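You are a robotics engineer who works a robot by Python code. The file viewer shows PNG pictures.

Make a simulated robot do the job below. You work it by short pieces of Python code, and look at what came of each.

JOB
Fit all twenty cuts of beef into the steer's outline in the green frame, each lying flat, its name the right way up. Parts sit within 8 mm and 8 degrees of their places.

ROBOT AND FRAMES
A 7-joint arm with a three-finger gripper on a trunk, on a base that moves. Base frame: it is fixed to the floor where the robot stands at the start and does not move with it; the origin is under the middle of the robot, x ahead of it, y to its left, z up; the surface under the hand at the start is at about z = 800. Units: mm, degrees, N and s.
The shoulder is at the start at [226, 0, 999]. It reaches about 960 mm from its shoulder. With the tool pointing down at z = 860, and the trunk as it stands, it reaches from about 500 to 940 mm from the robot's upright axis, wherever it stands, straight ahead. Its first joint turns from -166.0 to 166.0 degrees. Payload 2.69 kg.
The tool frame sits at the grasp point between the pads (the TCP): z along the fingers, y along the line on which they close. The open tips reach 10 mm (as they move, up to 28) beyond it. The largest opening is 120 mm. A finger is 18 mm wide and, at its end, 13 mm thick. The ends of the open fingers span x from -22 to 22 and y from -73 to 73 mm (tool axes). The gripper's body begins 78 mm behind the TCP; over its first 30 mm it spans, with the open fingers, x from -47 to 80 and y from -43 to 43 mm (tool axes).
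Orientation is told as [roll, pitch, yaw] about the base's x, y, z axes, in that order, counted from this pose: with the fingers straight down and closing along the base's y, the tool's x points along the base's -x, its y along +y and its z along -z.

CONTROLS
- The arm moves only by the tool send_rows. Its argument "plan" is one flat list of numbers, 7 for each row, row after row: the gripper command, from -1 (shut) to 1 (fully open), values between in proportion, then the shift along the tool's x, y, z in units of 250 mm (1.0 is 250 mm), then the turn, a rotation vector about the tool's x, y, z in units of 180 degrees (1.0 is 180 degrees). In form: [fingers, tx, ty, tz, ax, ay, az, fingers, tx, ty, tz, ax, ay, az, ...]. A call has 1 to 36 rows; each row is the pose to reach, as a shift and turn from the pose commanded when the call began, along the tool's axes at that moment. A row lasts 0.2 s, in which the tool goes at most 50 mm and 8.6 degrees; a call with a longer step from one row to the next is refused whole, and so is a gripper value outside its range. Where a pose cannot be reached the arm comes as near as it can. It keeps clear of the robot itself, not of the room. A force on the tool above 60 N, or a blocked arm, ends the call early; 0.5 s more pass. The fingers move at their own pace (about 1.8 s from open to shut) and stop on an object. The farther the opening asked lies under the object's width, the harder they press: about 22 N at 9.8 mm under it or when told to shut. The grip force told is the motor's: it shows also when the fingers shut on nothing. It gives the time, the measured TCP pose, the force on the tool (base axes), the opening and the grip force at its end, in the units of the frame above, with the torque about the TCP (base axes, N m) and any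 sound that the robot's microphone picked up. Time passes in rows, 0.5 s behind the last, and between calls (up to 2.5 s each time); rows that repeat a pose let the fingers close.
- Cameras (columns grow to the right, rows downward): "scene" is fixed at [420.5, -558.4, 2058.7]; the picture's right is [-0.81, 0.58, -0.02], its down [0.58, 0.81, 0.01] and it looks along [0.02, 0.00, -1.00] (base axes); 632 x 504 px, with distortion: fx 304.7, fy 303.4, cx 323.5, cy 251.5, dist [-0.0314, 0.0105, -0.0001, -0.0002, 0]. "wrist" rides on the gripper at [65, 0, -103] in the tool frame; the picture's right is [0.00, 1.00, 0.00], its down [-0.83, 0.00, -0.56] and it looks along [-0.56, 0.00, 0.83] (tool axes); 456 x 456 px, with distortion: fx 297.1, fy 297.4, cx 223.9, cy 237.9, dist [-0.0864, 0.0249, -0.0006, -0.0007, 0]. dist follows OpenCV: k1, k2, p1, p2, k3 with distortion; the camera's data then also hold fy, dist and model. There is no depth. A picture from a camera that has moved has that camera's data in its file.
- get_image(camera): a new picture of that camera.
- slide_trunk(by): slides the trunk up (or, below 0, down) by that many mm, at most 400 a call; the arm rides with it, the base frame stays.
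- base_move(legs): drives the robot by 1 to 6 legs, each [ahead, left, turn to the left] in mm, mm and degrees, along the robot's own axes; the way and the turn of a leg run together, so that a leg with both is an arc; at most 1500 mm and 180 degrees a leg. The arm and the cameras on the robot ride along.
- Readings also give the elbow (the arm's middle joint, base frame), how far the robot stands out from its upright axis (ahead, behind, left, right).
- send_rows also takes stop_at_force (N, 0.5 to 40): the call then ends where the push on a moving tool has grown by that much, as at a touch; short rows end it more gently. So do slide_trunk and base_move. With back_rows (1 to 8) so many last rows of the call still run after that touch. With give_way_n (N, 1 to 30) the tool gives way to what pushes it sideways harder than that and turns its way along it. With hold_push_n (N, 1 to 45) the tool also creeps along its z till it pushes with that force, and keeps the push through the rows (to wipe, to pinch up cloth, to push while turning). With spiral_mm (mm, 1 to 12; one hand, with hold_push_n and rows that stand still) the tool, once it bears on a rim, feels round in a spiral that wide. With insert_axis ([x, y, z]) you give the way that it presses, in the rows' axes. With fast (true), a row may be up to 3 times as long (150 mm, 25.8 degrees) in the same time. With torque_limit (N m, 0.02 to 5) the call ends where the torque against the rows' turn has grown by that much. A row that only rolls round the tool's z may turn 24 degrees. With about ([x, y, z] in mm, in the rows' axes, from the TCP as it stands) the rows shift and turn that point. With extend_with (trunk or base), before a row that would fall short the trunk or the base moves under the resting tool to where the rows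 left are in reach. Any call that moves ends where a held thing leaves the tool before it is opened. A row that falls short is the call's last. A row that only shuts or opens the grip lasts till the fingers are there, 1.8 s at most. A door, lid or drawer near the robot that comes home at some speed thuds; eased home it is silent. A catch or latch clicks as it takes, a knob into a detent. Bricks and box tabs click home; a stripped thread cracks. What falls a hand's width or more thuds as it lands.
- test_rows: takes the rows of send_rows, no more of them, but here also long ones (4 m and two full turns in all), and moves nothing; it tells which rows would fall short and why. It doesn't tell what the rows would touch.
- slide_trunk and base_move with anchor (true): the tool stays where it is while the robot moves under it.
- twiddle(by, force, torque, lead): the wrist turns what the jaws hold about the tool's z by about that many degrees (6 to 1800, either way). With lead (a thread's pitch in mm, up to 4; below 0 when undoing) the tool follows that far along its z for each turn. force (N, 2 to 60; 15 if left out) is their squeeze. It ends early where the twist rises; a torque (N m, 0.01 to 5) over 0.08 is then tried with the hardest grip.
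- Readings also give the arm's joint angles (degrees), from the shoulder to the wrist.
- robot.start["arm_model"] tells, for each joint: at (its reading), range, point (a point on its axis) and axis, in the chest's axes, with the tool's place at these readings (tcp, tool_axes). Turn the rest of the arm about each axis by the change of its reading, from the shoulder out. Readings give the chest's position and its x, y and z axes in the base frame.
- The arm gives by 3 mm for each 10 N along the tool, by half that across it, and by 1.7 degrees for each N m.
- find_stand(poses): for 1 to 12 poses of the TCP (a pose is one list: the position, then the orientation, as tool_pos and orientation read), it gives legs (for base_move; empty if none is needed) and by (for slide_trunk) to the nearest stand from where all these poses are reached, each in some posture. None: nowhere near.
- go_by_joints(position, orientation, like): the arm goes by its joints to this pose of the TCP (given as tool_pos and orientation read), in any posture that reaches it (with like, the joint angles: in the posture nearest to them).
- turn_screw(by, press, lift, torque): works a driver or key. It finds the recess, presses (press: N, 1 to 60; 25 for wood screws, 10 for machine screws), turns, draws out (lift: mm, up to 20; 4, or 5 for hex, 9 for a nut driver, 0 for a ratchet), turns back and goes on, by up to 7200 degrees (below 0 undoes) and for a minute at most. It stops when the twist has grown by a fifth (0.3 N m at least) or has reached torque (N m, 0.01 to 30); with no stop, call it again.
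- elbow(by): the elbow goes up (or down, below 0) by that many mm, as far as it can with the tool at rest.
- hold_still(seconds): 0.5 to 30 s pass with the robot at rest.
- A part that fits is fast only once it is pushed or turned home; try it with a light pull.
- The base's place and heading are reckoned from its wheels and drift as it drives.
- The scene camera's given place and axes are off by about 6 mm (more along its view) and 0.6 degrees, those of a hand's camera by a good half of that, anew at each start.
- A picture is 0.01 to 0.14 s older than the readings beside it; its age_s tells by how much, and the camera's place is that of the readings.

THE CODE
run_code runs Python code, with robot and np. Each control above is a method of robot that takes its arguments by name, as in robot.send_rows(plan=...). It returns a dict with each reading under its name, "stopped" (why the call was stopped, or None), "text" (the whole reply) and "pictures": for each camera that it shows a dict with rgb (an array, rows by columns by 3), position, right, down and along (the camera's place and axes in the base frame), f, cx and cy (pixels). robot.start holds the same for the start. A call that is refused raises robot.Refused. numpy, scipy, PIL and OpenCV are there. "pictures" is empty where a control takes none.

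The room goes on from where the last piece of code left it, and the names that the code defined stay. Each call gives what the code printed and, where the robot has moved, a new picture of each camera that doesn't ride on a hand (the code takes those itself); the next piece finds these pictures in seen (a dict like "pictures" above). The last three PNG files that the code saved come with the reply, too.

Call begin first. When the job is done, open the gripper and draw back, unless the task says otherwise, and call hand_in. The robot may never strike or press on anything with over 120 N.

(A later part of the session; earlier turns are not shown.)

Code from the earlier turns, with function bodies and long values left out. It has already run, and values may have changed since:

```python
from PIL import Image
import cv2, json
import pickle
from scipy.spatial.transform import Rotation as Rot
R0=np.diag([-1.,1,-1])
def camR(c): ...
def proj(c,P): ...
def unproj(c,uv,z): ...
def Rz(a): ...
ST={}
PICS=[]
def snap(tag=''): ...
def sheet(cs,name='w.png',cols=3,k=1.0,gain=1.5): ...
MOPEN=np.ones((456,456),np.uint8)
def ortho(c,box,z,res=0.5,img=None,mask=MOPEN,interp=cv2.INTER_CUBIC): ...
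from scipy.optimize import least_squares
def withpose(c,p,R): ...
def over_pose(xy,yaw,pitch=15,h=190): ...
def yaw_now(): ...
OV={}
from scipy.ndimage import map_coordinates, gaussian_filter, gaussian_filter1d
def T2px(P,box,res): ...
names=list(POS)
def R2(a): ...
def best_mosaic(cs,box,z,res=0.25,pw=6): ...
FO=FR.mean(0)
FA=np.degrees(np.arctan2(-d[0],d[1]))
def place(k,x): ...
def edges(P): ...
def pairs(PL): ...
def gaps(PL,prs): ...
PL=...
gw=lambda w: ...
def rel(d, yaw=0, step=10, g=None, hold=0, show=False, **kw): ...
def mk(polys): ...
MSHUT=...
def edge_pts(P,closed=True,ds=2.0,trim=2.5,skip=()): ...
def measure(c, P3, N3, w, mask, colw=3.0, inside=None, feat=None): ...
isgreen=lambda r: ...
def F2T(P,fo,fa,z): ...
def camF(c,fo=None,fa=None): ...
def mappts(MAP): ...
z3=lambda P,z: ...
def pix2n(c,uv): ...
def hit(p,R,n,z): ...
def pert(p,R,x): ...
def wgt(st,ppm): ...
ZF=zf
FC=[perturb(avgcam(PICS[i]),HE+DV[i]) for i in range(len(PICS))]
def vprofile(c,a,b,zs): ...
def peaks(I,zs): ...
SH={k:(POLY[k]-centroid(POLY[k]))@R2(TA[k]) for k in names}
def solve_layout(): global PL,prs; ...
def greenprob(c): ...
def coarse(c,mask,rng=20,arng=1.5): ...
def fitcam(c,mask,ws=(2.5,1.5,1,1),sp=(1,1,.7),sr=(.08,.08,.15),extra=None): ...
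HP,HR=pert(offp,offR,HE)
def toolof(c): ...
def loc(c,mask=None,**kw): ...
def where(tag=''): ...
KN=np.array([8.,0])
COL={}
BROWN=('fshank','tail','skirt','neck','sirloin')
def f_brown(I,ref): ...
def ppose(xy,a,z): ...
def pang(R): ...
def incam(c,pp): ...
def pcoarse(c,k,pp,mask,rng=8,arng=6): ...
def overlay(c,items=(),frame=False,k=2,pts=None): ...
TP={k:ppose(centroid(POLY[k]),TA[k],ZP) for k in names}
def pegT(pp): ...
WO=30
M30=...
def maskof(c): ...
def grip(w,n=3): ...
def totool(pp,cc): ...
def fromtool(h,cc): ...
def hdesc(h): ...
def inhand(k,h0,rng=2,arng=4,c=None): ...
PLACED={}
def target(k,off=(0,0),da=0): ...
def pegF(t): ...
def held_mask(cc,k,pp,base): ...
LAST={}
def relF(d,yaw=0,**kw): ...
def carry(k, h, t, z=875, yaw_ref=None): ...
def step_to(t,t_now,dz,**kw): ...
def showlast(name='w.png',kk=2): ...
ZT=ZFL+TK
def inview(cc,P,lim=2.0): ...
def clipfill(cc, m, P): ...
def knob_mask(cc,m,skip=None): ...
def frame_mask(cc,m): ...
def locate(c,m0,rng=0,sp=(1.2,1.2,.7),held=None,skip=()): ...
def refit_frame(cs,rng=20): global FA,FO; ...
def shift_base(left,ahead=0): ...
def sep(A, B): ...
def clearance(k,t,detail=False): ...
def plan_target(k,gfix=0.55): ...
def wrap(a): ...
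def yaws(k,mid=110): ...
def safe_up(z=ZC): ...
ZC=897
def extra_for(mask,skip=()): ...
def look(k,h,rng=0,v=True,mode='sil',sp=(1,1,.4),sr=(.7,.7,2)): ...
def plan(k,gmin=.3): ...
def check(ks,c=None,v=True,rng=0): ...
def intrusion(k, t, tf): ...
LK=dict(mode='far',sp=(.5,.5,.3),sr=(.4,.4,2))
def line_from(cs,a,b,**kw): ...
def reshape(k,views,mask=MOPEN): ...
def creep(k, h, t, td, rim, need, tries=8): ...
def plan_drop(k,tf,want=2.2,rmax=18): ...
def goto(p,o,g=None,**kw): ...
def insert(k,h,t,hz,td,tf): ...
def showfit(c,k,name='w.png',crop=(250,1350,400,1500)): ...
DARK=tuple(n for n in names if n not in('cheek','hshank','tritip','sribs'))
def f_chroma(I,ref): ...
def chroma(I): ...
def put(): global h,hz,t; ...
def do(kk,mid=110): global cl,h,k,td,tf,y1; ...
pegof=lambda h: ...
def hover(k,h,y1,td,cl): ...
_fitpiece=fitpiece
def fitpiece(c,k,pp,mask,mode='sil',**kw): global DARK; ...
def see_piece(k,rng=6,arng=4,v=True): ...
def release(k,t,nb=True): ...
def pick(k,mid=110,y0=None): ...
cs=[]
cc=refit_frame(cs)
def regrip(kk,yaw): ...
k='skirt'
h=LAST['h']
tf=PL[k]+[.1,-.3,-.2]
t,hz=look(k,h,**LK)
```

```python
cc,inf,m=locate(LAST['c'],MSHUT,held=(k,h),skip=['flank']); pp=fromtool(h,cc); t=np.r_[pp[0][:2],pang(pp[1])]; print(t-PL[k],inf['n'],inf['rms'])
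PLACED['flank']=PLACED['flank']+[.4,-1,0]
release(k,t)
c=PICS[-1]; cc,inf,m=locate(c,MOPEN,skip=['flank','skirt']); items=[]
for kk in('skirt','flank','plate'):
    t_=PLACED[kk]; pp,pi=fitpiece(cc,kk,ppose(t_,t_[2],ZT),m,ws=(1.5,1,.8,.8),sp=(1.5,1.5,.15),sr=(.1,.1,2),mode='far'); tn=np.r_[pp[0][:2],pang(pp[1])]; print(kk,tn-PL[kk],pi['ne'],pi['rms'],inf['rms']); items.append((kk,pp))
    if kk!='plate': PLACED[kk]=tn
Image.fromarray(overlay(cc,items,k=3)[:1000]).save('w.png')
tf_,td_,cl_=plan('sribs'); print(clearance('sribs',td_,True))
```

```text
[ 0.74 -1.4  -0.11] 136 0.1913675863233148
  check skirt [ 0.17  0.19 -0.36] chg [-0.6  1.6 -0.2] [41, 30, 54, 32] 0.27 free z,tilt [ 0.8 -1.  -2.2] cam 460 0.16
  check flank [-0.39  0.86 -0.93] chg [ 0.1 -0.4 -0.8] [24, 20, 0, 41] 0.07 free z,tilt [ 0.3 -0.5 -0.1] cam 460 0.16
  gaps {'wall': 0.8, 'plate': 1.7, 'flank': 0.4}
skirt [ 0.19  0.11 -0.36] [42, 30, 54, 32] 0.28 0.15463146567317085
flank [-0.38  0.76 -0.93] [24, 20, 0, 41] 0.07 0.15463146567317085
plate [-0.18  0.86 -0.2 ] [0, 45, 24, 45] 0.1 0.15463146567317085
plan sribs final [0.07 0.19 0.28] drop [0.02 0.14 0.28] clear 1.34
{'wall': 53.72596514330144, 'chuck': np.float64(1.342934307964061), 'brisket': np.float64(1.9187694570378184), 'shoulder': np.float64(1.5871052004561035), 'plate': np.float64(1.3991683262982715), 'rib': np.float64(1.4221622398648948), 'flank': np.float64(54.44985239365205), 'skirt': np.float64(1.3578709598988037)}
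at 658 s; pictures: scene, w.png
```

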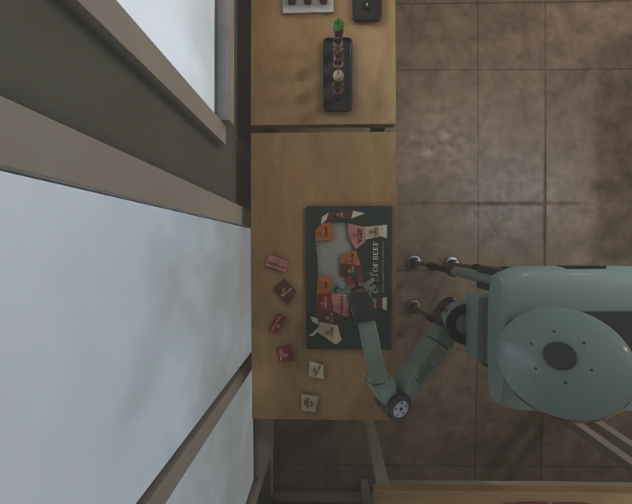

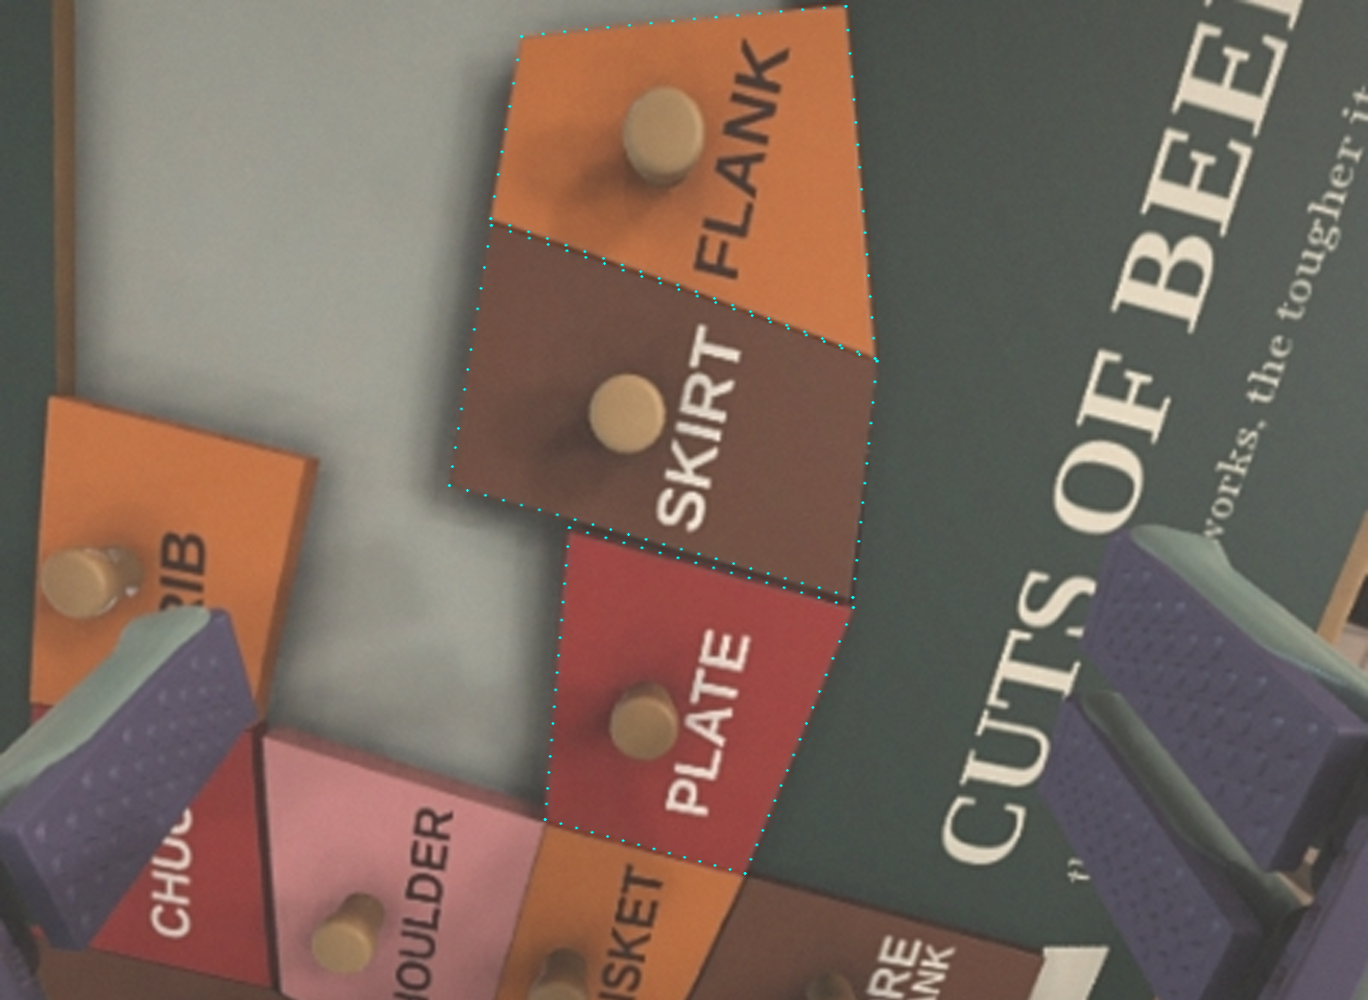

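```python
def text_pts(g,valid,box,res,step=1.2):
    # edge points of lettering in an ortho grey picture; normal points to the brighter side
    gs=gaussian_filter(g,0.25/res); gy,gx=np.gradient(gs); mag=np.hypot(gx,gy)/res
    thr=np.percentile(mag[valid],98)*.55; yy,xx=np.nonzero(valid&(mag>thr)); n=np.c_[gy[yy,xx],gx[yy,xx]]; n/=np.linalg.norm(n,axis=1)[:,None]
    a=map_coordinates(mag,[yy-n[:,0],xx-n[:,1]],order=1); b=mag[yy,xx]; c_=map_coordinates(mag,[yy+n[:,0],xx+n[:,1]],order=1)
    ok=(b>=a)&(b>c_); s=((a-c_)/(2*(a-2*b+c_)-1e-9))[ok]; Y=yy[ok]+s*n[ok,0]; X=xx[ok]+s*n[ok,1]
    P=np.c_[box[1]-(Y+.5)*res,box[3]-(X+.5)*res]; N=-n[ok]; keep=[]; seen_=set()
    for i in np.argsort(-b[ok]):
        key=(int(P[i,0]//step),int(P[i,1]//step),int((np.arctan2(N[i,1],N[i,0])+3.2+.7)//1.6))
        if key not in seen_: seen_.add(key); keep.append(i)
    return P[keep],N[keep]
TXT={}
for kk in names:
    c=FC[OV[kk][0]['i']]; pp,_=_fitpiece(c,kk,TP[kk],MOPEN,sp=(5,5,.01)); ci=incam(c,pp); box=(-60,60,-60,60); g=ortho(ci,box,0,.15)[0].astype(float).mean(-1)
    m=np.zeros(g.shape,np.uint8); cv2.fillPoly(m,[T2px(SH[kk],box,.15).round().astype(np.int32)],1); m=cv2.erode(m,np.ones((31,31)))
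    for z in(0,9,18): kc=unproj(ci,[proj(ci,np.r_[KN,z])],0)[0,:2]; cv2.circle(m,tuple(T2px(kc,box,.15).round().astype(int).tolist()),68,0,-1)
    TXT[kk]=text_pts(g,m>0,box,.15,1.8)
box=(-122,-90,-165,65); g=best_mosaic([camF(FC[i],np.array([590.02,-89.]),-0.6642152971398809) for i in(1,3,4,5,6,7,8,15,16)],box,ZF,.15).astype(float).mean(-1)
m=np.zeros(g.shape,bool); m[12:-12,40:-40]=True; FTX=text_pts(g,m,box,.15,2.5); print(len(FTX[0]),{a:len(b[0]) for a,b in TXT.items()})
def measure_signed(c,P3,N3,w,mask):
    d=np.arange(-w-.6,w+.61,.1); uv0=proj(c,P3); un=proj(c,P3+.5*N3)-proj(c,P3-.5*N3); T3=np.cross([0,0,1.],N3); ut=proj(c,P3+.5*T3)-proj(c,P3-.5*T3)
    uv=(uv0[:,None]+d[None,:,None]*un[:,None]).astype(np.float32)
    if 'f32' not in c: c['f32']=c['rgb'].astype(np.float32)
    I=cv2.remap(c['f32'],uv[...,0],uv[...,1],cv2.INTER_CUBIC).mean(-1); ok=cv2.remap(mask,uv[...,0],uv[...,1],cv2.INTER_NEAREST).all(1)&inview(c,P3,1.5)
    g=gaussian_filter1d(I,2,axis=1,order=1)*10; j=np.where(np.abs(d)<=w+.01,g,-1e9).argmax(1); ii=np.arange(len(j)); a,b,e=g[ii,j-1],g[ii,j],g[ii,j+1]; ok&=(b>=a)&(b>=e)
    ppm=np.abs(un[:,0]*ut[:,1]-un[:,1]*ut[:,0])/np.linalg.norm(ut,axis=1)
    return d[j]+.1*np.clip((a-e)/(2*(a-2*b+e)-1e-9),-1,1),b,ok,ppm
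def extra_for(mask,skip=()):
    def ex(cc,w,_m):
        out=[np.zeros((0,3)),np.zeros((0,3)),np.zeros(0),np.zeros(0)]
        def add(P3,N3,off,W,ok):
            for i,b in enumerate((P3,N3,off,W)): out[i]=np.concatenate([out[i],b[ok]])
        P3,N3=z3(FTX[0],ZF),z3(FTX[1],0); off,st,ok,ppm=measure_signed(cc,P3,N3,min(w,1.5),mask); add(P3,N3,off,np.full(len(off),1/.3),ok&(st>15)&(ppm>1.))
        for kk,t in PLACED.items():
            if kk in skip: continue
            P,Nn,_,_=edge_pts(place(kk,t),ds=2.5); P3,N3=z3(P,ZT),z3(Nn,0)
            if inview(cc,P3,1.3).sum()<5: continue
            ch=chroma(COL[kk]); ins=lambda r:np.linalg.norm(chroma(r)-ch,axis=-1)<0.10+0.15*abs(ch[0])
            off,st,ok,ppm=measure(cc,P3,N3,min(w,1.8),mask,colw=1.5,inside=ins,feat=f_brown if kk in BROWN else None); ok&=(st>9)&(ppm>0.9)
            if kk in DARK: ok&=((cc['position'][:2]-P)*Nn).sum(1)<5
            add(P3,N3,off,1/np.sqrt(wgt(st,ppm)**-2+.2**2),ok)
            P3,N3=z3(TXT[kk][0]@R2(t[2]).T+t[:2],ZT),z3(TXT[kk][1]@R2(t[2]).T,0); off,st,ok,ppm=measure_signed(cc,P3,N3,min(w,1.2),mask)
            add(P3,N3,off,np.full(len(off),1/.35),ok&(st>12)&(ppm>1.2))
        return out
    return ex
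c=PICS[-1]; cc,inf,m=locate(c,MOPEN); print(inf['n'],inf['rms'],inf['x'],inf['sd'])
im=overlay(cc,[],k=3)
for u in proj(cc,inf['P']): cv2.circle(im,(int(u[0]*3+1.5),int(u[1]*3+1.5)),1,(0,255,255),-1)
Image.fromarray(im[:1200]).save('w.png')
```

```text
721 {'flank': 180, 'hshank': 328, 'rib': 126, 'rump': 184, 'shoulder': 334, 'fshank': 396, 'skirt': 187, 'brisket': 288, 'plate': 185, 'bround': 476, 'tender': 381, 'sirloin': 250, 'strip': 307, 'tround': 335, 'neck': 183, 'tritip': 193, 'sribs': 343, 'cheek': 234, 'chuck': 208, 'tail': 99}
2129 0.1937150952123912 [ 0.04  0.25 -0.18  0.08 -0.1  -0.05] [0.08 0.09 0.04 0.02 0.02 0.01]
at 658 s; pictures: w.png
```

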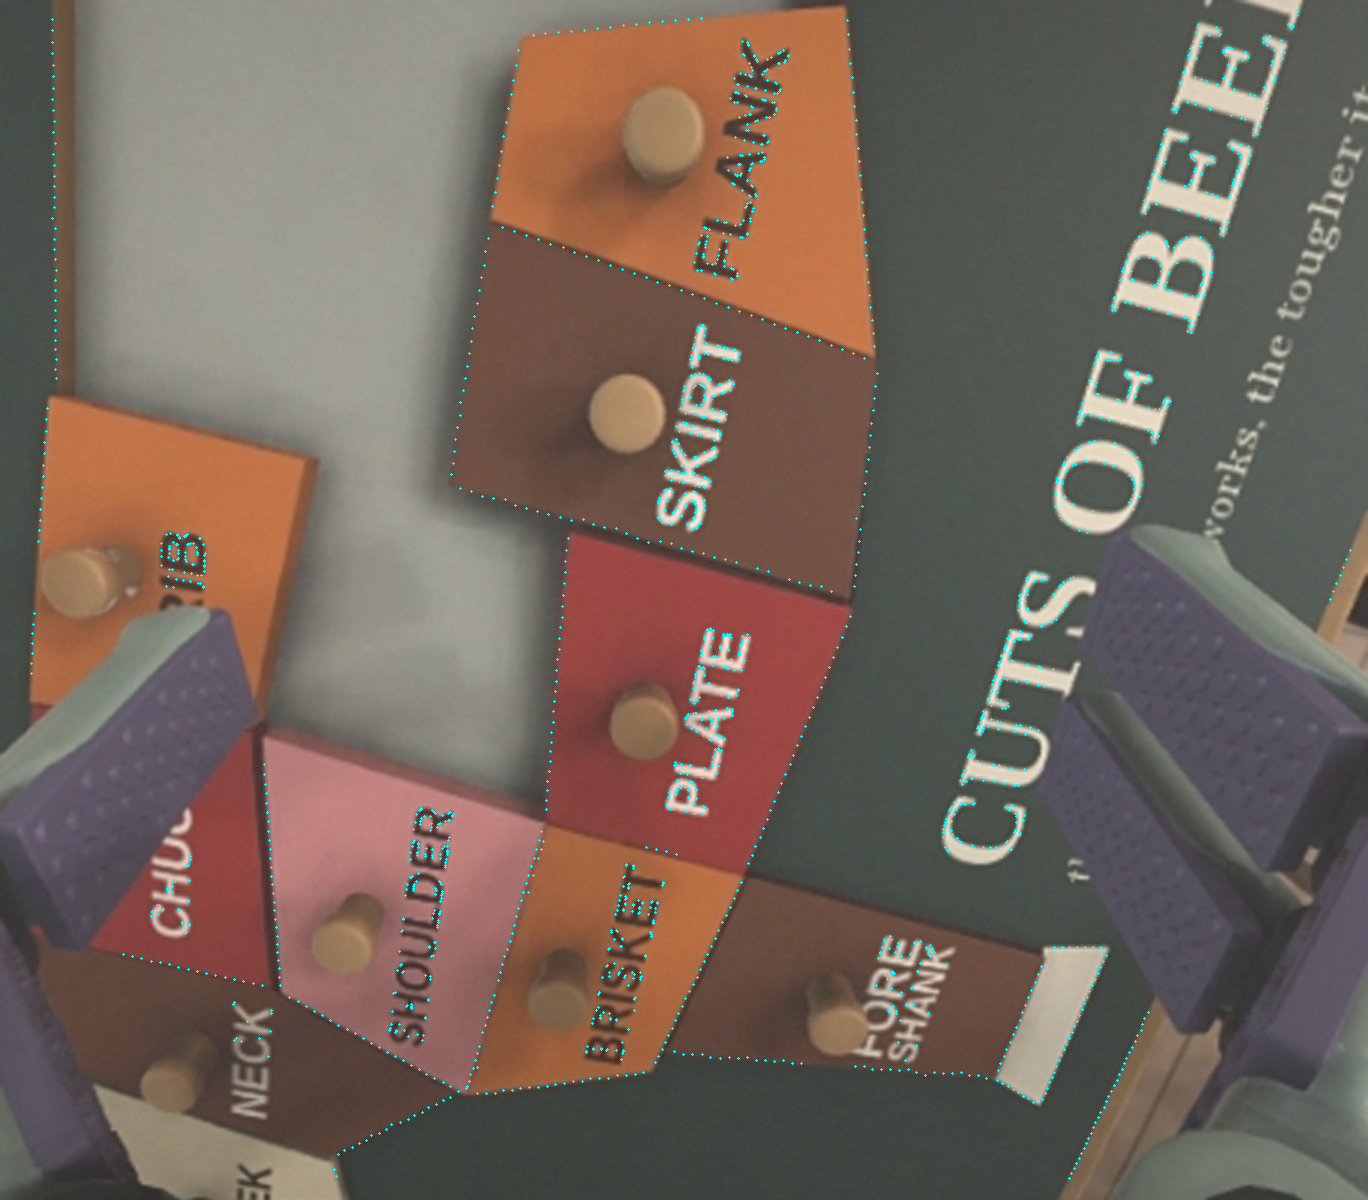

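```python
def piece_obs(cc,kk,pp,m,w):
    ci=incam(cc,pp); ci['f32']=cc['rgb'].astype(np.float32); P,Nn,_,_=edge_pts(SH[kk],ds=2.); P3,N3=z3(P,0),z3(Nn,0); ch=chroma(COL[kk])
    off,st,ok,ppm=measure(ci,P3,N3,w,m,colw=1.5,inside=lambda r:np.linalg.norm(chroma(r)-ch,axis=-1)<0.10+0.15*abs(ch[0]),feat=f_brown if kk in BROWN else None); ok&=(st>9)&(ppm>.9)
    if kk in DARK: ok&=((ci['position'][:2]-P)*Nn).sum(1)<5
    Q3,M3=z3(TXT[kk][0],0),z3(TXT[kk][1],0); o2,s2,k2,p2=measure_signed(ci,Q3,M3,min(w,1.2),m); k2&=(s2>12)&(p2>1.1)
    P_=np.vstack([P3[ok],Q3[k2]]); N_=np.vstack([N3[ok],M3[k2]]); o=np.r_[off[ok],o2[k2]]; W=np.r_[np.full(ok.sum(),1/(.35 if kk in BROWN else .2)),np.full(k2.sum(),1/.2)]
    if len(o)==0: return None
    return P_[:,:2],N_[:,:2],pix2n(ci,proj(ci,P_+N_*o[:,None])),W
def multi_fit(kk,views,t,free=False,z0=None):
    p0,Rp=ppose(t,t[2],ZT if z0 is None else z0); x=np.zeros(6); mv=lambda x:(p0+x[:3],Rot.from_rotvec(x[3:],degrees=True).as_matrix()@Rp)
    pr=1/np.array([2,2,3 if free else .02,3 if free else .02,3 if free else .02,2])**2; r=np.zeros(0)
    for w in(1.5,1,.8,.8):
        ob=[(cc,piece_obs(cc,kk,mv(x),m,w)) for cc,m in views]; ob=[(cc,o) for cc,o in ob if o is not None and len(o[0])>8]
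        if not ob: return None
        def res(x):
            p,R=mv(x); return np.concatenate([((hit(R.T@(cc['position']-p),R.T@camR(cc),o[2],0)-o[0])*o[1]).sum(1) for cc,o in ob])
        W=np.concatenate([o[3] for _,o in ob])
        for sub in range(2):
            r=res(x); J=np.stack([(res(x+e*.01)-r)/.01 for e in np.eye(6)],1); Wr=W**2/(1+(r*W/(1+2*w))**2)/6; H=J.T@(J*Wr[:,None])+np.diag(pr); x=x+np.linalg.solve(H,-J.T@(r*Wr)-pr*x)
    p,R=mv(x); return dict(t=np.r_[p[:2],pang(R)],z=p[2],tilt=x[3:5],n=len(r),rms=1.48*np.median(np.abs(r)),sd=np.sqrt(np.diag(np.linalg.inv(H))),nv=len(ob))
def survey(xyF,yaw,h=225):
    xy=F2T([xyF],FO,FA,0)[0]; p,o=over_pose(xy,yaw,pitch=22,h=h); goto(p,o,g=1,hold=5); return snap('survey')
def refresh(cs,ks=None,its=2):
    for it in range(its):
        vw=[]
        for c in cs: cc,inf,m=locate(c,MOPEN); vw.append((cc,m))
        for kk in (ks or list(PLACED)):
            f=multi_fit(kk,vw,PLACED[kk])
            if f and f['n']>120 and f['rms']<.25 and f['sd'][5]<.2:
                ch=f['t']-PLACED[kk]; PLACED[kk]=f['t']
                if it==0: print(kk,'chg',ch,'n',f['n'],'rms %.2f'%f['rms'])
        print('cam',inf['n'],round(inf['rms'],2))
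    return vw
safe_up(ZC)
cs=[survey(PL['sribs'][:2],y) for y in(90,170)]+[survey(PL['tround'][:2],y) for y in(170,90)]
vw=refresh(cs)
for kk in('sribs','tround'):
    tf_,td_,cl_=plan(kk); print({a:round(float(b),2) for a,b in clearance(kk,td_,True).items() if b<5})
sheet([overlay(vw[0][0],[('sribs',ppose(PL['sribs'],0,ZT))]),overlay(vw[2][0],[('tround',ppose(PL['tround'],0,ZT))])],cols=2,k=.8,gain=1)
```

```text
neck chg [0.15 0.12 0.13] n 436 rms 0.14
chuck chg [ 0.11  0.08 -0.03] n 544 rms 0.15
tail chg [ 0.23 -0.14 -0.27] n 330 rms 0.16
fshank chg [-0.14 -0.04 -0.11] n 231 rms 0.11
brisket chg [ 0.02  0.5  -0.28] n 641 rms 0.12
shoulder chg [-0.15 -0.12 -0.04] n 783 rms 0.12
plate chg [ 0.04  0.63 -0.18] n 501 rms 0.18
rib chg [ 0.12 -0.03  0.04] n 428 rms 0.18
hshank chg [ 0.31  0.03 -0.07] n 395 rms 0.15
bround chg [-0.15  0.14  0.04] n 1046 rms 0.13
rump chg [ 0.21 -0.03  0.18] n 540 rms 0.11
skirt chg [-0.08  0.09 -0.56] n 592 rms 0.17
cam 1709 0.2
cam 1690 0.13
plan sribs final [0.17 0.08 0.2 ] drop [0.17 0.23 0.2 ] clear 1.39
{'chuck': 1.39, 'brisket': 2.34, 'shoulder': 1.43, 'plate': 1.41, 'rib': 1.47, 'skirt': 1.5}
plan tround final [-0.45 -0.   -0.15] drop [-0.45  1.55 -0.15] clear 1.98
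{'wall': 2.35, 'bround': 1.98, 'rump': 2.01}
at 668 s; pictures: scene, w.png
```

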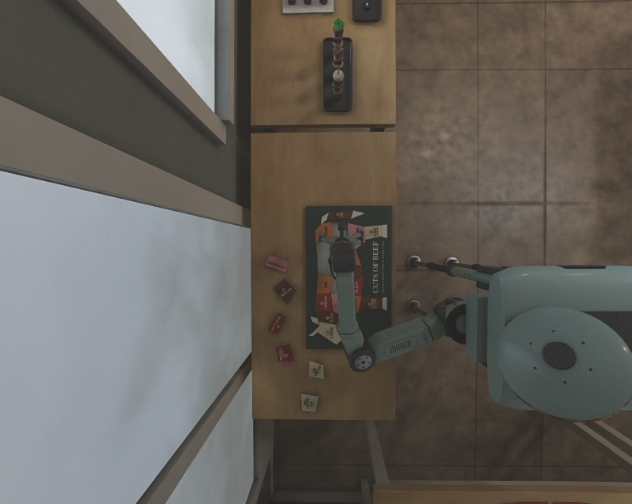

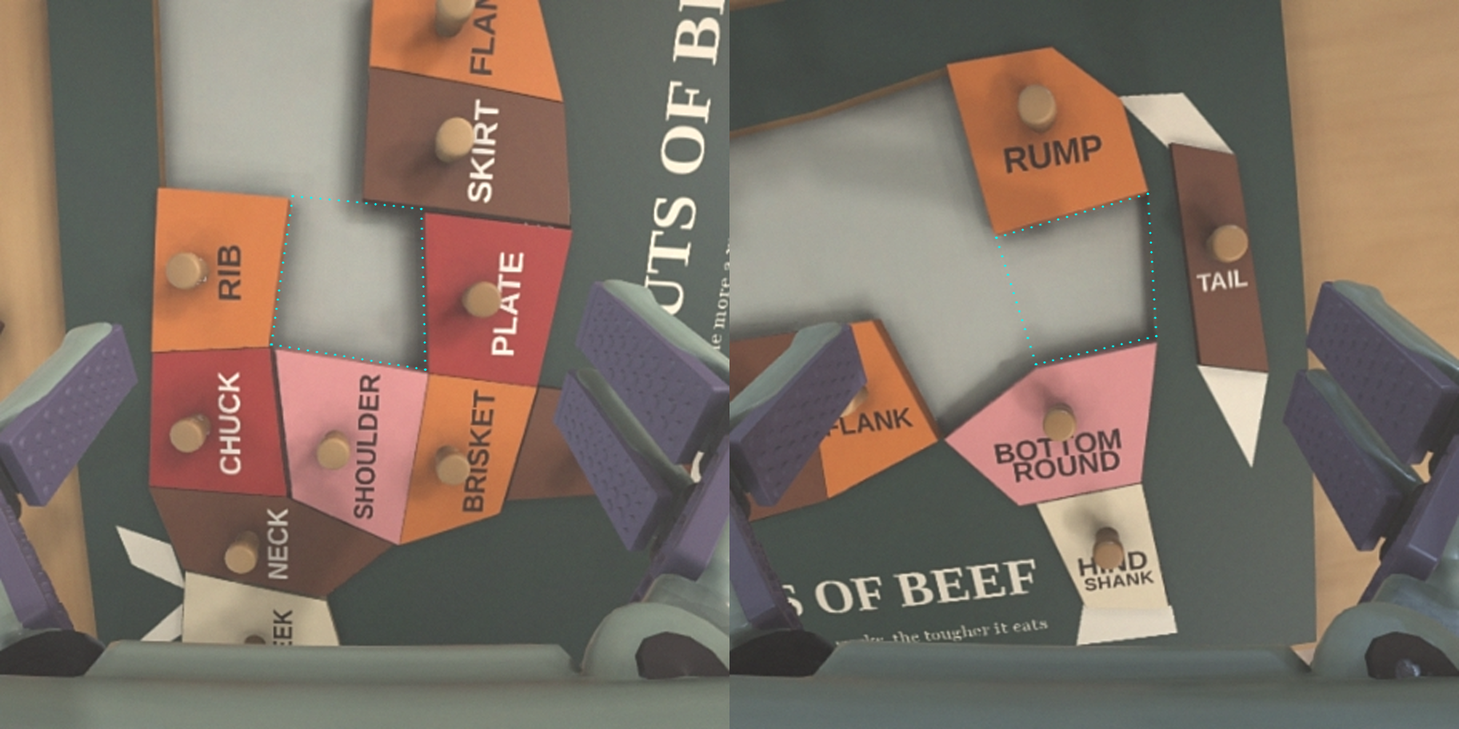

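```python
k='sribs'; tf,td,cl=plan(k)
h,y1=pick(k,115); a=LAST['pickim']
h,t,hz=hover(k,h,y1,td,cl); print(hdesc(h))
def text_check(k,h):
    cc=LAST['cc']; pp=fromtool(h,cc); ci=incam(cc,pp); Q3,M3=z3(TXT[k][0],0),z3(TXT[k][1],0); o,s,ok,ppm=measure_signed(ci,Q3,M3,1.2,MSHUT); ok&=s>10
    if ok.sum()<10: print('  text not seen'); return
    x=least_squares(lambda x:np.r_[M3[ok,:2]@x-o[ok],x*.1],[0,0],loss='cauchy',f_scale=.2).x; print('  text offset',x,ok.sum())
text_check(k,h)
sheet([a,overlay(LAST['cc'],[(k,LAST['pp'])],k=3)[150:1050,250:1150]],cols=2,k=.8,gain=1)
```

```text
plan sribs final [0.17 0.08 0.2 ] drop [0.17 0.23 0.2 ] clear 1.39
pick sribs yaws 204 26 [-64.9, 103.0, 84.0, 53.5, 82.6, 102.3, -15.1]
  sribs peg-tcp [  0.99  -0.58 -81.98] moved [-0.7  0.3  2.6] 0.1 n [35, 34, 0, 44] 0.05 top
  sribs peg-tcp [ -0.38   0.65 -33.29] moved [ 0.3 -0.5 -0.1] -0.0 n [35, 0, 13, 44] 0.03 top
  width 14.3 21.7 [0.4, 0.4, -0.1]
  in hand peg [-1.87  0.4  33.59] ang -28.29 tilt(x,y) [-0.03  0.13] [35, 13, 15, 45] 0.03 turn -0.2
  d [1.75 1.09 0.09] cl 0.1 bot 42.4..43.1 cam 1225 0.15 [-1.  -1.7 -0.9] pc [35, 13, 14, 42] 0.07 [ 0.2 -0.5  0.1 -0.2] F [0.0, 0.2, -1.3]
  d [0.47 0.08 0.09] cl 1.2 bot 32.9..33.2 cam 1302 0.14 [ 0.7 -0.6  1. ] pc [35, 12, 15, 16] 0.09 [-0.  -0.5  0.2 -0.2] F [-0.2, -0.2, 0.2]
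  d [ 0.4  -0.23  0.19] cl 1.1 bot 18.0..18.6 cam 1322 0.15 [ 1.1  0.4 -0.1] pc [35, 12, 15, 44] 0.11 [-0.4  0.   0.1  0. ] F [0.4, 0.1, -0.4]
  d [0.54 0.22 0.2 ] cl 1.1 bot 13.7..14.2 cam 1301 0.14 [ 0.7 -0.2  0.5] pc [35, 11, 15, 45] 0.1 [-0.4  0.   0.1  0. ] F [-0.4, 0.6, 0.4]
  d [-0.44  0.26  0.22] cl 0.8 bot 11.0..11.6 cam 1278 0.15 [ 0.6 -1.1  0. ] pc [35, 12, 15, 45] 0.08 [-0.5  0.   0.1  0.1] F [-0.1, -0.3, -1.0]
  d [-0.48  0.2   0.21] cl 0.7 bot 11.0..11.5 cam 1279 0.15 [ 0.6 -1.1 -0. ] pc [35, 11, 15, 45] 0.09 [-0.5  0.   0.1  0.1] F [0.0, 0.1, -0.8]
  d [0.56 0.18 0.21] cl 1.1 bot 10.9..11.4 cam 1281 0.15 [1.1 0.7 0.3] pc [35, 11, 15, 45] 0.08 [-0.5  0.   0.1  0.1] F [0.2, 0.0, 0.2]
peg [-1.76 -0.14 33.59] ang -28.45 tilt(x,y) [-0.46 -0.35]
  text offset [-0.33  0.48] 149
at 692 s; pictures: scene, w.png
```

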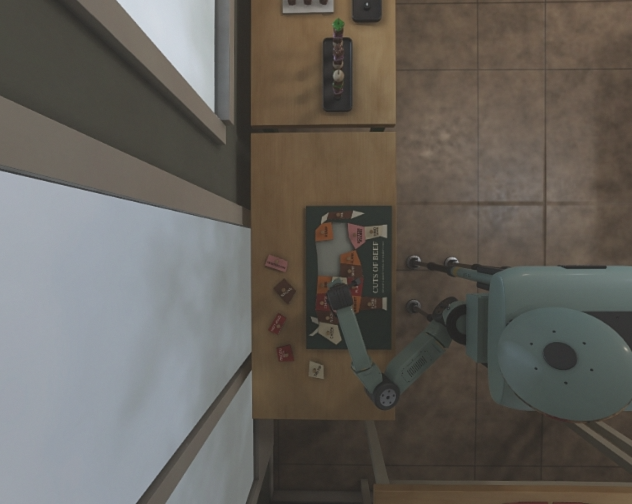

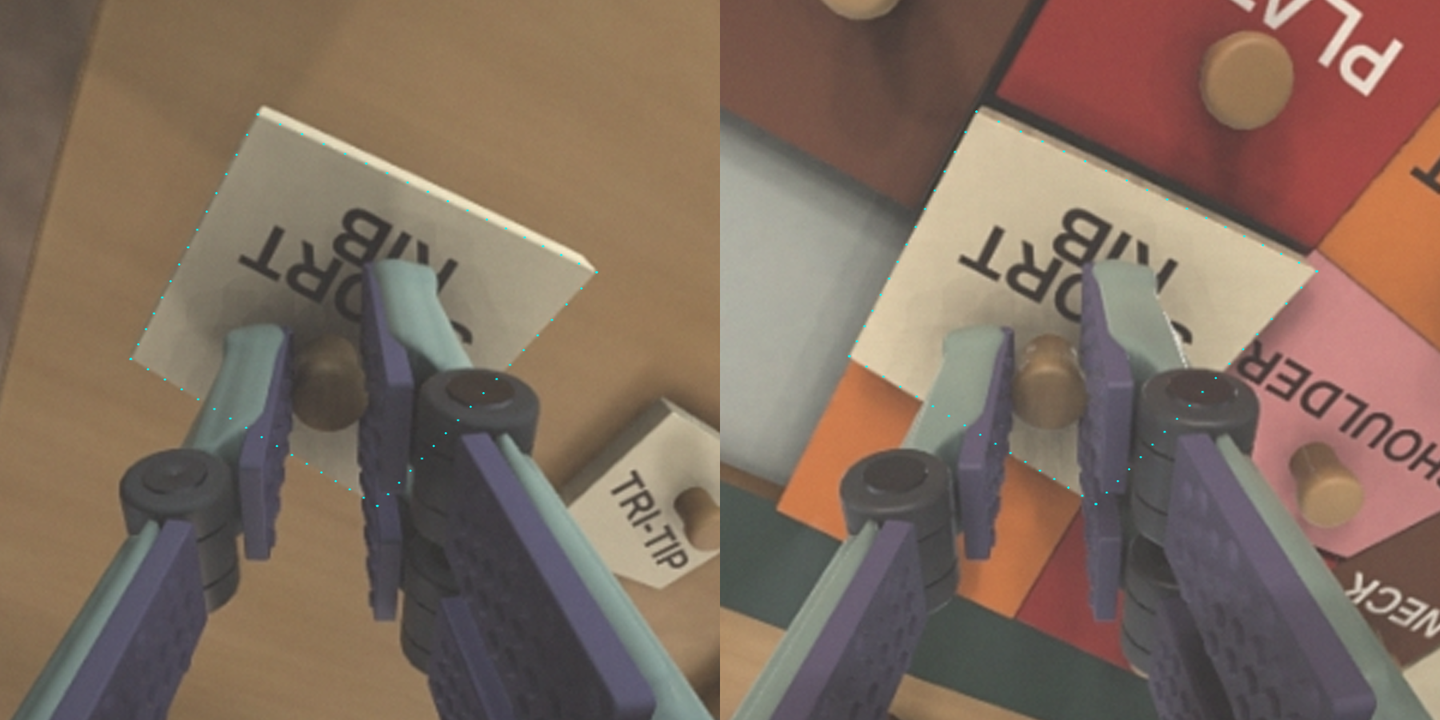

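```python
def hand_fit(k,h,cs,free=True):
    # cameras expressed in an upright frame fixed to the tool
    vw=[(withpose(c,R0@HP+[0,0,ZT+31],R0@HR),MSHUT) for c in cs]; p=R0@h[0]+[0,0,ZT+31]
    f=multi_fit(k,vw,np.r_[p[:2],pang(R0@h[1])],free,z0=p[2])
    R=Rot.from_rotvec(np.r_[f['tilt'],0],degrees=True).as_matrix()@Rz(f['t'][2]); hn=(R0@(np.r_[f['t'][:2],f['z']]-[0,0,ZT+31]),R0@R)
    print('  free fit',hdesc(hn),'n',f['n'],'rms %.2f'%f['rms'],'sd',f['sd']); return hn
hand=[c for c in PICS if c['tag']=='hand'+k][-1:]; lk=[c for c in PICS if c['tag']=='look'+k]
for cs_ in(hand,lk[:2],lk[-3:]): hn=hand_fit(k,h,cs_)
```

```text
free fit peg [-1.79  0.44 33.6 ] ang -28.41 tilt(x,y) [0.05 0.3 ] n 230 rms 0.10 sd [0.11 0.06 0.27 0.4  0.57 0.18]
  free fit peg [-1.4  0.2 33. ] ang -28.96 tilt(x,y) [-1.05  1.07] n 421 rms 0.11 sd [0.09 0.04 0.21 0.28 0.39 0.15]
  free fit peg [-1.25  0.33 32.64] ang -28.66 tilt(x,y) [-0.99  1.05] n 699 rms 0.09 sd [0.06 0.03 0.16 0.23 0.31 0.1 ]
at 692 s; pictures: none, as the robot has not moved
```

```python
h=hn; FIX=dict(sp=(.03,.03,.03),sr=(.03,.03,.05))
def creep(k,h,td,rim,need,tries=8):
    t,hz=look(k,h,**FIX)
    for it in range(tries):
        b=LAST['bot'].min()
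        if b<rim+2.0 and clearance(k,t)>=need-.03*it: break
        r=step_to(t+(td-t)*.6,t,float(np.clip(rim+1.2-b,-2.5,0 if b>rim+.3 else .8)),step=.8,hold=2,stop_at_force=2.5)
        t,hz=look(k,h,**FIX)
    r=step_to(t+(td-t)*.3,t,rim-3.5-LAST['bot'].mean(),step=.6,stop_at_force=2.5,hold=1)
    t,hz=look(k,h,**FIX); return t,hz,r
t,hz,r=creep(k,h,td,9.5,1.0); text_check(k,h); hand_fit(k,h,PICS[-1:])
Image.fromarray(overlay(LAST['cc'],[(k,LAST['pp'])],k=3)[150:1050,250:1150]).save('w.png')
```

```text
d [ 0.33  0.32 -0.04] cl 1.3 bot 10.9..13.1 cam 1276 0.15 [1.1 0.8 0.3] pc [35, 12, 15, 45] 0.12 [-0. -0. -0.  0.] F [0.2, 0.0, 0.2]
  d [ 0.32  0.31 -0.03] cl 1.3 bot 5.1..7.3 cam 1240 0.15 [1.5 0.4 0.1] pc [35, 12, 15, 45] 0.11 [ 0. -0. -0.  0.] F [-0.7, -0.2, -0.2]
  text offset [0.02 0.06] 147
  free fit peg [-1.28  0.32 32.73] ang -28.68 tilt(x,y) [-0.96  1.04] n 233 rms 0.08 sd [0.11 0.06 0.27 0.4  0.52 0.18]
at 694 s; pictures: scene, w.png
```

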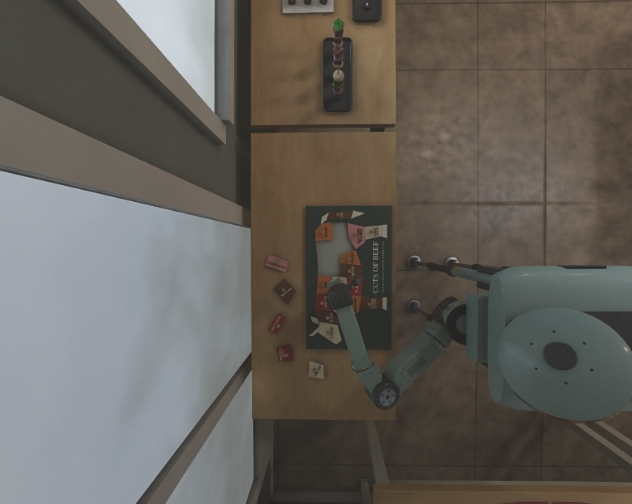

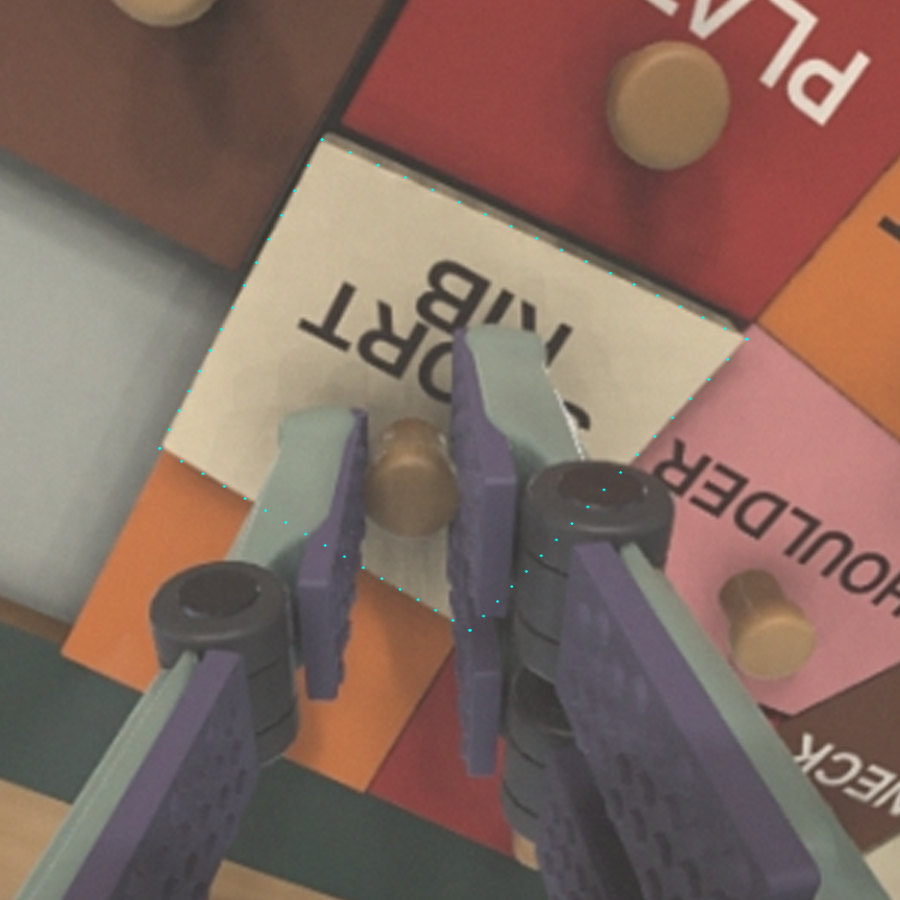

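```python
tf=PL[k]+[0,1.2,.1]
r=step_to(tf,t,.3-LAST['bot'].min(),step=.6,stop_at_force=3,hold=1); t,hz=look(k,h,**LK)
assert hz<2.8
def release(k,t):
    PLACED[k]=t.copy(); grip(WO,4); rel([0,0,24],step=4); rel([0,0,32],step=15); y=yaw_now()
    cs=[survey(t[:2],y),survey(t[:2],y+(70 if y<110 else -70))]
    ks=[k]+[kk for kk,d in clearance(k,t,True).items() if kk!='wall' and d<3]
    vw=refresh(cs,ks); f=multi_fit(k,vw,PLACED[k],True)
    print('  result',k,PLACED[k]-PL[k],'z-top %.1f'%(f['z']-ZT),'tilt',f['tilt'],'sd',f['sd'][2:5],'gaps',{a:round(float(b),1) for a,b in clearance(k,PLACED[k],True).items() if b<4})
    LAST['chkim']=overlay(vw[0][0],[(k,ppose(PLACED[k],PLACED[k][2],ZT))]); pickle.dump(PLACED,open('placed.pkl','wb'))
release(k,t); Image.fromarray(LAST['chkim']).save('w.png')
```

```text
d [-0.37  1.19  0.57] cl 0.3 bot 0.2..1.9 cam 1187 0.16 [0.7 0.2 0.2] pc [35, 12, 15, 45] 0.05 [ 0.1 -0.1 -0.3  0.1] F [-0.2, -1.0, -0.2]
sribs chg [-0.25  0.35 -0.19] n 936 rms 0.12
chuck chg [ 0.04 -0.06 -0.02] n 525 rms 0.13
brisket chg [-0.01 -0.    0.04] n 612 rms 0.11
shoulder chg [0.14 0.08 0.16] n 789 rms 0.11
plate chg [ 0.03 -0.03  0.04] n 516 rms 0.14
rib chg [-0.04 -0.04 -0.08] n 427 rms 0.17
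skirt chg [ 0.04 -0.   -0.02] n 528 rms 0.11
cam 2858 0.19
cam 2860 0.16
  result sribs [-0.63  1.6   0.37] z-top -0.1 tilt [-2.09 -0.1 ] sd [0.19 0.52 0.53] gaps {'chuck': 2.0, 'brisket': 1.3, 'shoulder': 0.3, 'plate': 0.6, 'rib': 2.2, 'skirt': 2.7}
at 705 s; pictures: scene, w.png
```

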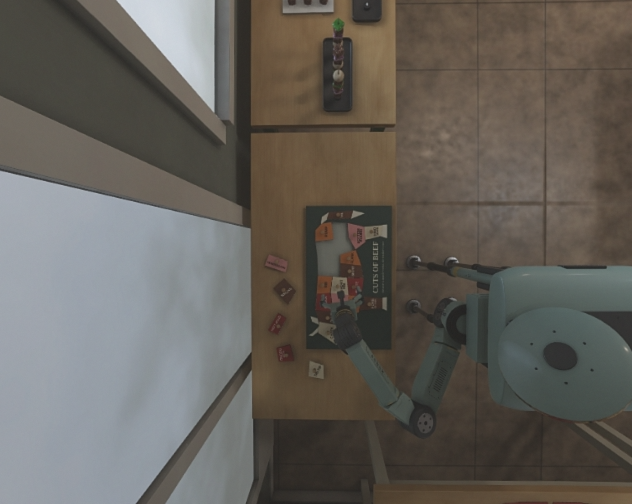

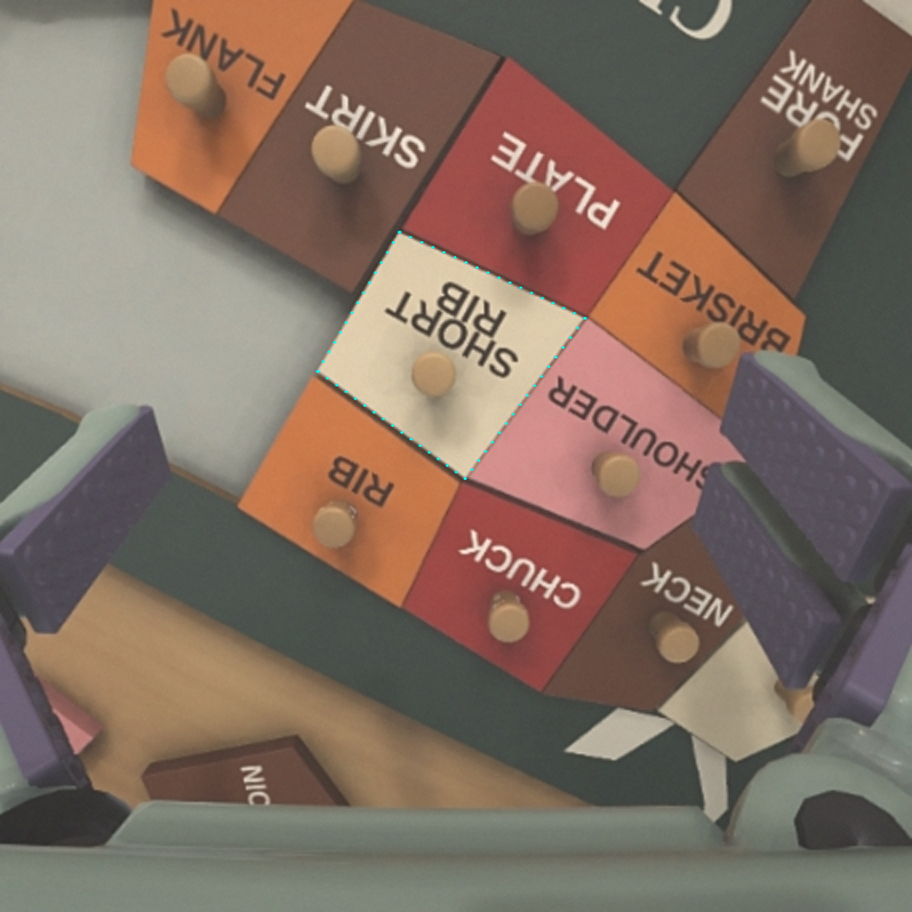

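```python
k='tround'; tf,td,cl=plan(k)
h,y1=pick(k,125); a=LAST['pickim']
h,t,hz=hover(k,h,y1,td,cl); print(hdesc(h)); text_check(k,h); hn=hand_fit(k,h,[c for c in PICS if c['tag'] in('hand'+k,'look'+k)][:3])
sheet([a,overlay(LAST['cc'],[(k,LAST['pp'])],k=3)[150:1050,250:1150]],cols=2,k=.8,gain=1)
```

```text
plan tround final [-0.45 -0.   -0.15] drop [-0.45  1.55 -0.15] clear 1.99
pick tround yaws 38 212 [-46.0, 104.1, 85.9, 56.1, 80.4, 101.1, 128.4]
  tround peg-tcp [ -0.99  -0.44 -85.75] moved [-1.8  0.7 -0.3] 0.1 n [13, 39, 32, 17] 0.15 top
  tround peg-tcp [  0.02   0.08 -30.98] moved [-0.4 -0.5 -0.1] 0.1 n [10, 23, 15, 15] 0.07 sil
  width 13.7 22.6 [0.3, -0.7, -0.3]
  in hand peg [-0.15  0.4  30.59] ang 145.61 tilt(x,y) [ 0.01 -0.83] [1, 23, 36, 8] 0.08 turn -1.0
err 3.1 0.6 t 718.1 T [742.04 -36.87 895.2 ] ori [  0.5  -0.  125.6] F [0.5, -0.3, 0.0] w 13.7 22.0 q [-42.8, 110.9, 84.9, 93.5, 68.3, 93.4, 0.5] stop None
err 3.3 0.4 t 721.2 T [ 626.52 -289.49  894.6 ] ori [   0.     0.3 -148. ] F [0.5, 0.4, -0.7] w 13.7 21.9 q [-11.9, 112.3, 86.1, 94.5, 67.8, 92.1, -117.2] stop None
  d [-2.41  1.39  0.  ] cl -0.1 bot 44.4..46.4 cam 826 0.11 [2.4 1.  0.2] pc [1, 24, 22, 8] 0.14 [ 0.2 -0.1  0.2  0.5] F [0.5, 0.4, -0.7]
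  d [ 0.48  1.09 -0.35] cl 1.0 bot 31.3..33.1 cam 788 0.11 [ 0.1  0.4 -0.7] pc [1, 23, 27, 8] 0.1 [0.2 0.  0.2 0.2] F [-0.5, 0.7, -0.6]
  d [-0.14  1.25 -0.42] cl 1.6 bot 17.0..18.8 cam 752 0.11 [ 0.8  0.4 -1.4] pc [1, 23, 33, 8] 0.1 [ 0.1 -0.   0.  -0.1] F [-0.1, -0.3, -0.6]
  d [-0.68  1.61  0.05] cl 1.7 bot 13.2..15.1 cam 754 0.11 [ 0.1 -0.9 -1.1] pc [1, 22, 34, 8] 0.1 [ 0.  -0.1 -0.  -0.1] F [0.1, -0.7, -0.5]
  d [-0.84  1.85  0.05] cl 1.5 bot 10.6..12.5 cam 737 0.12 [0.8 0.3 0.4] pc [1, 15, 34, 8] 0.07 [ 0.  -0.1  0.  -0.1] F [-0.1, -0.7, 0.4]
  d [-0.81  1.92 -0.45] cl 1.8 bot 10.5..12.4 cam 737 0.11 [ 0.8  0.7 -0.7] pc [1, 16, 35, 8] 0.09 [ 0.  -0.1  0.  -0.1] F [0.8, -0.2, -0.3]
peg [ 0.06  0.5  30.41] ang 145.79 tilt(x,y) [ 0.42 -1.26]
  text offset [-0.13  0.15] 76
  free fit peg [-0.69  0.11 31.22] ang 146.15 tilt(x,y) [-0.01 -1.99] n 327 rms 0.14 sd [0.17 0.09 0.3  0.39 0.36 0.17]
at 727 s; pictures: scene, w.png
```

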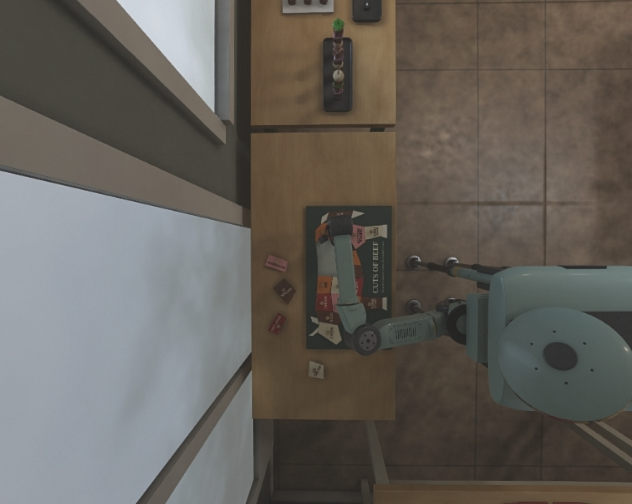

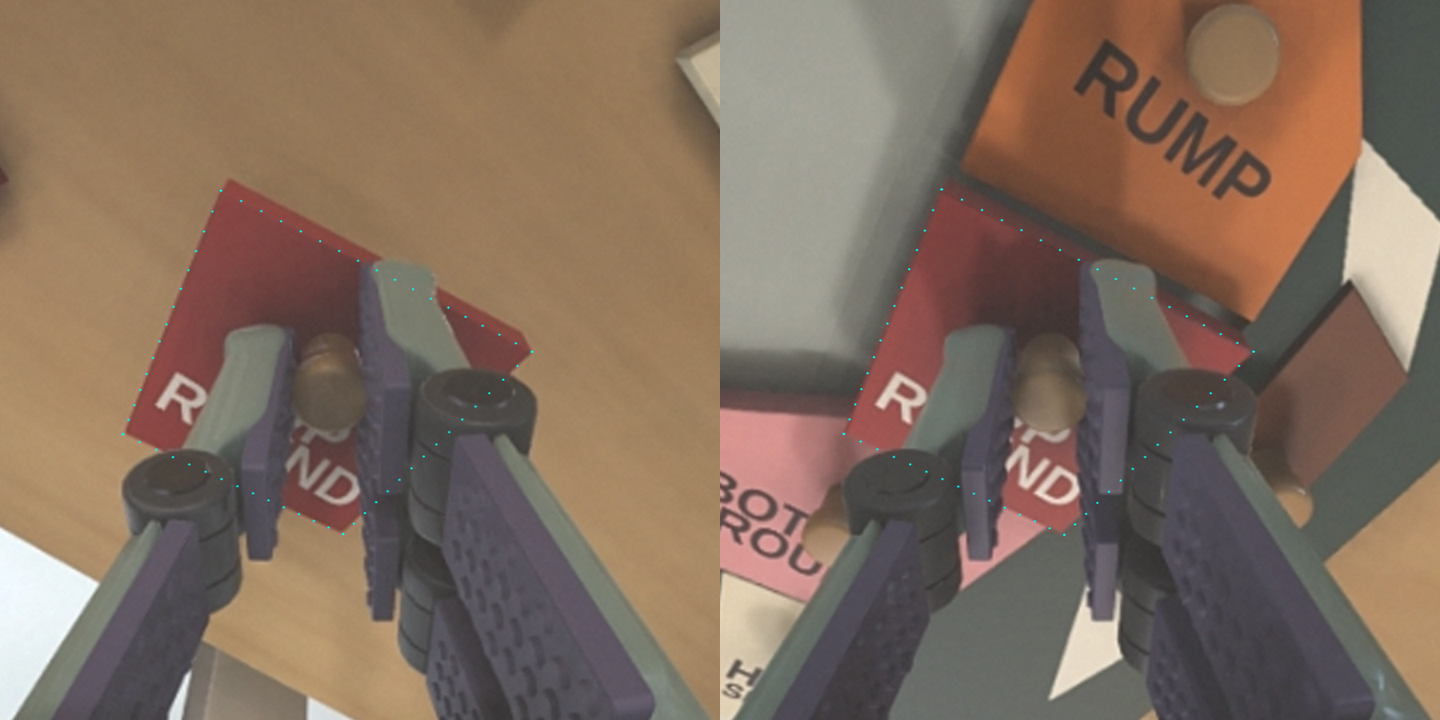

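```python
td=td+[.3,0,0]
t=insert(k,h,t,hz,td,tf)
if t is None: showlast()
else: release(k,t); Image.fromarray(LAST['chkim']).save('w.png')
```

```text
d [ 0.14  1.64 -0.38] cl 1.3 bot 0.9..2.8 cam 690 0.12 [ 1.  -0.   0.2] pc [1, 0, 36, 8] 0.04 [ 0.  -0.1 -0.   0. ] F [-0.6, 0.0, -0.3]
  d [-0.33 -0.29  0.67] cl 0.1 bot 0.5..2.5 cam 683 0.13 [ 0.5  0.6 -0.7] pc [1, 0, 36, 8] 0.05 [ 0.2 -0.  -0.   0.4] F [1.5, 0.9, -0.2]
  intrusion 0.12
tround chg [-0.23 -0.13 -0.67] n 898 rms 0.12
bround chg [ 0.06  0.02 -0.02] n 1061 rms 0.11
rump chg [0.07 0.02 0.04] n 544 rms 0.10
cam 2258 0.15
cam 2258 0.13
  result tround [-0.58 -0.41 -0.01] z-top -0.3 tilt [-0.61 -0.11] sd [0.2  0.62 0.64] gaps {'wall': 0.3, 'bround': 1.6, 'rump': 2.5}
at 740 s; pictures: scene, w.png
```

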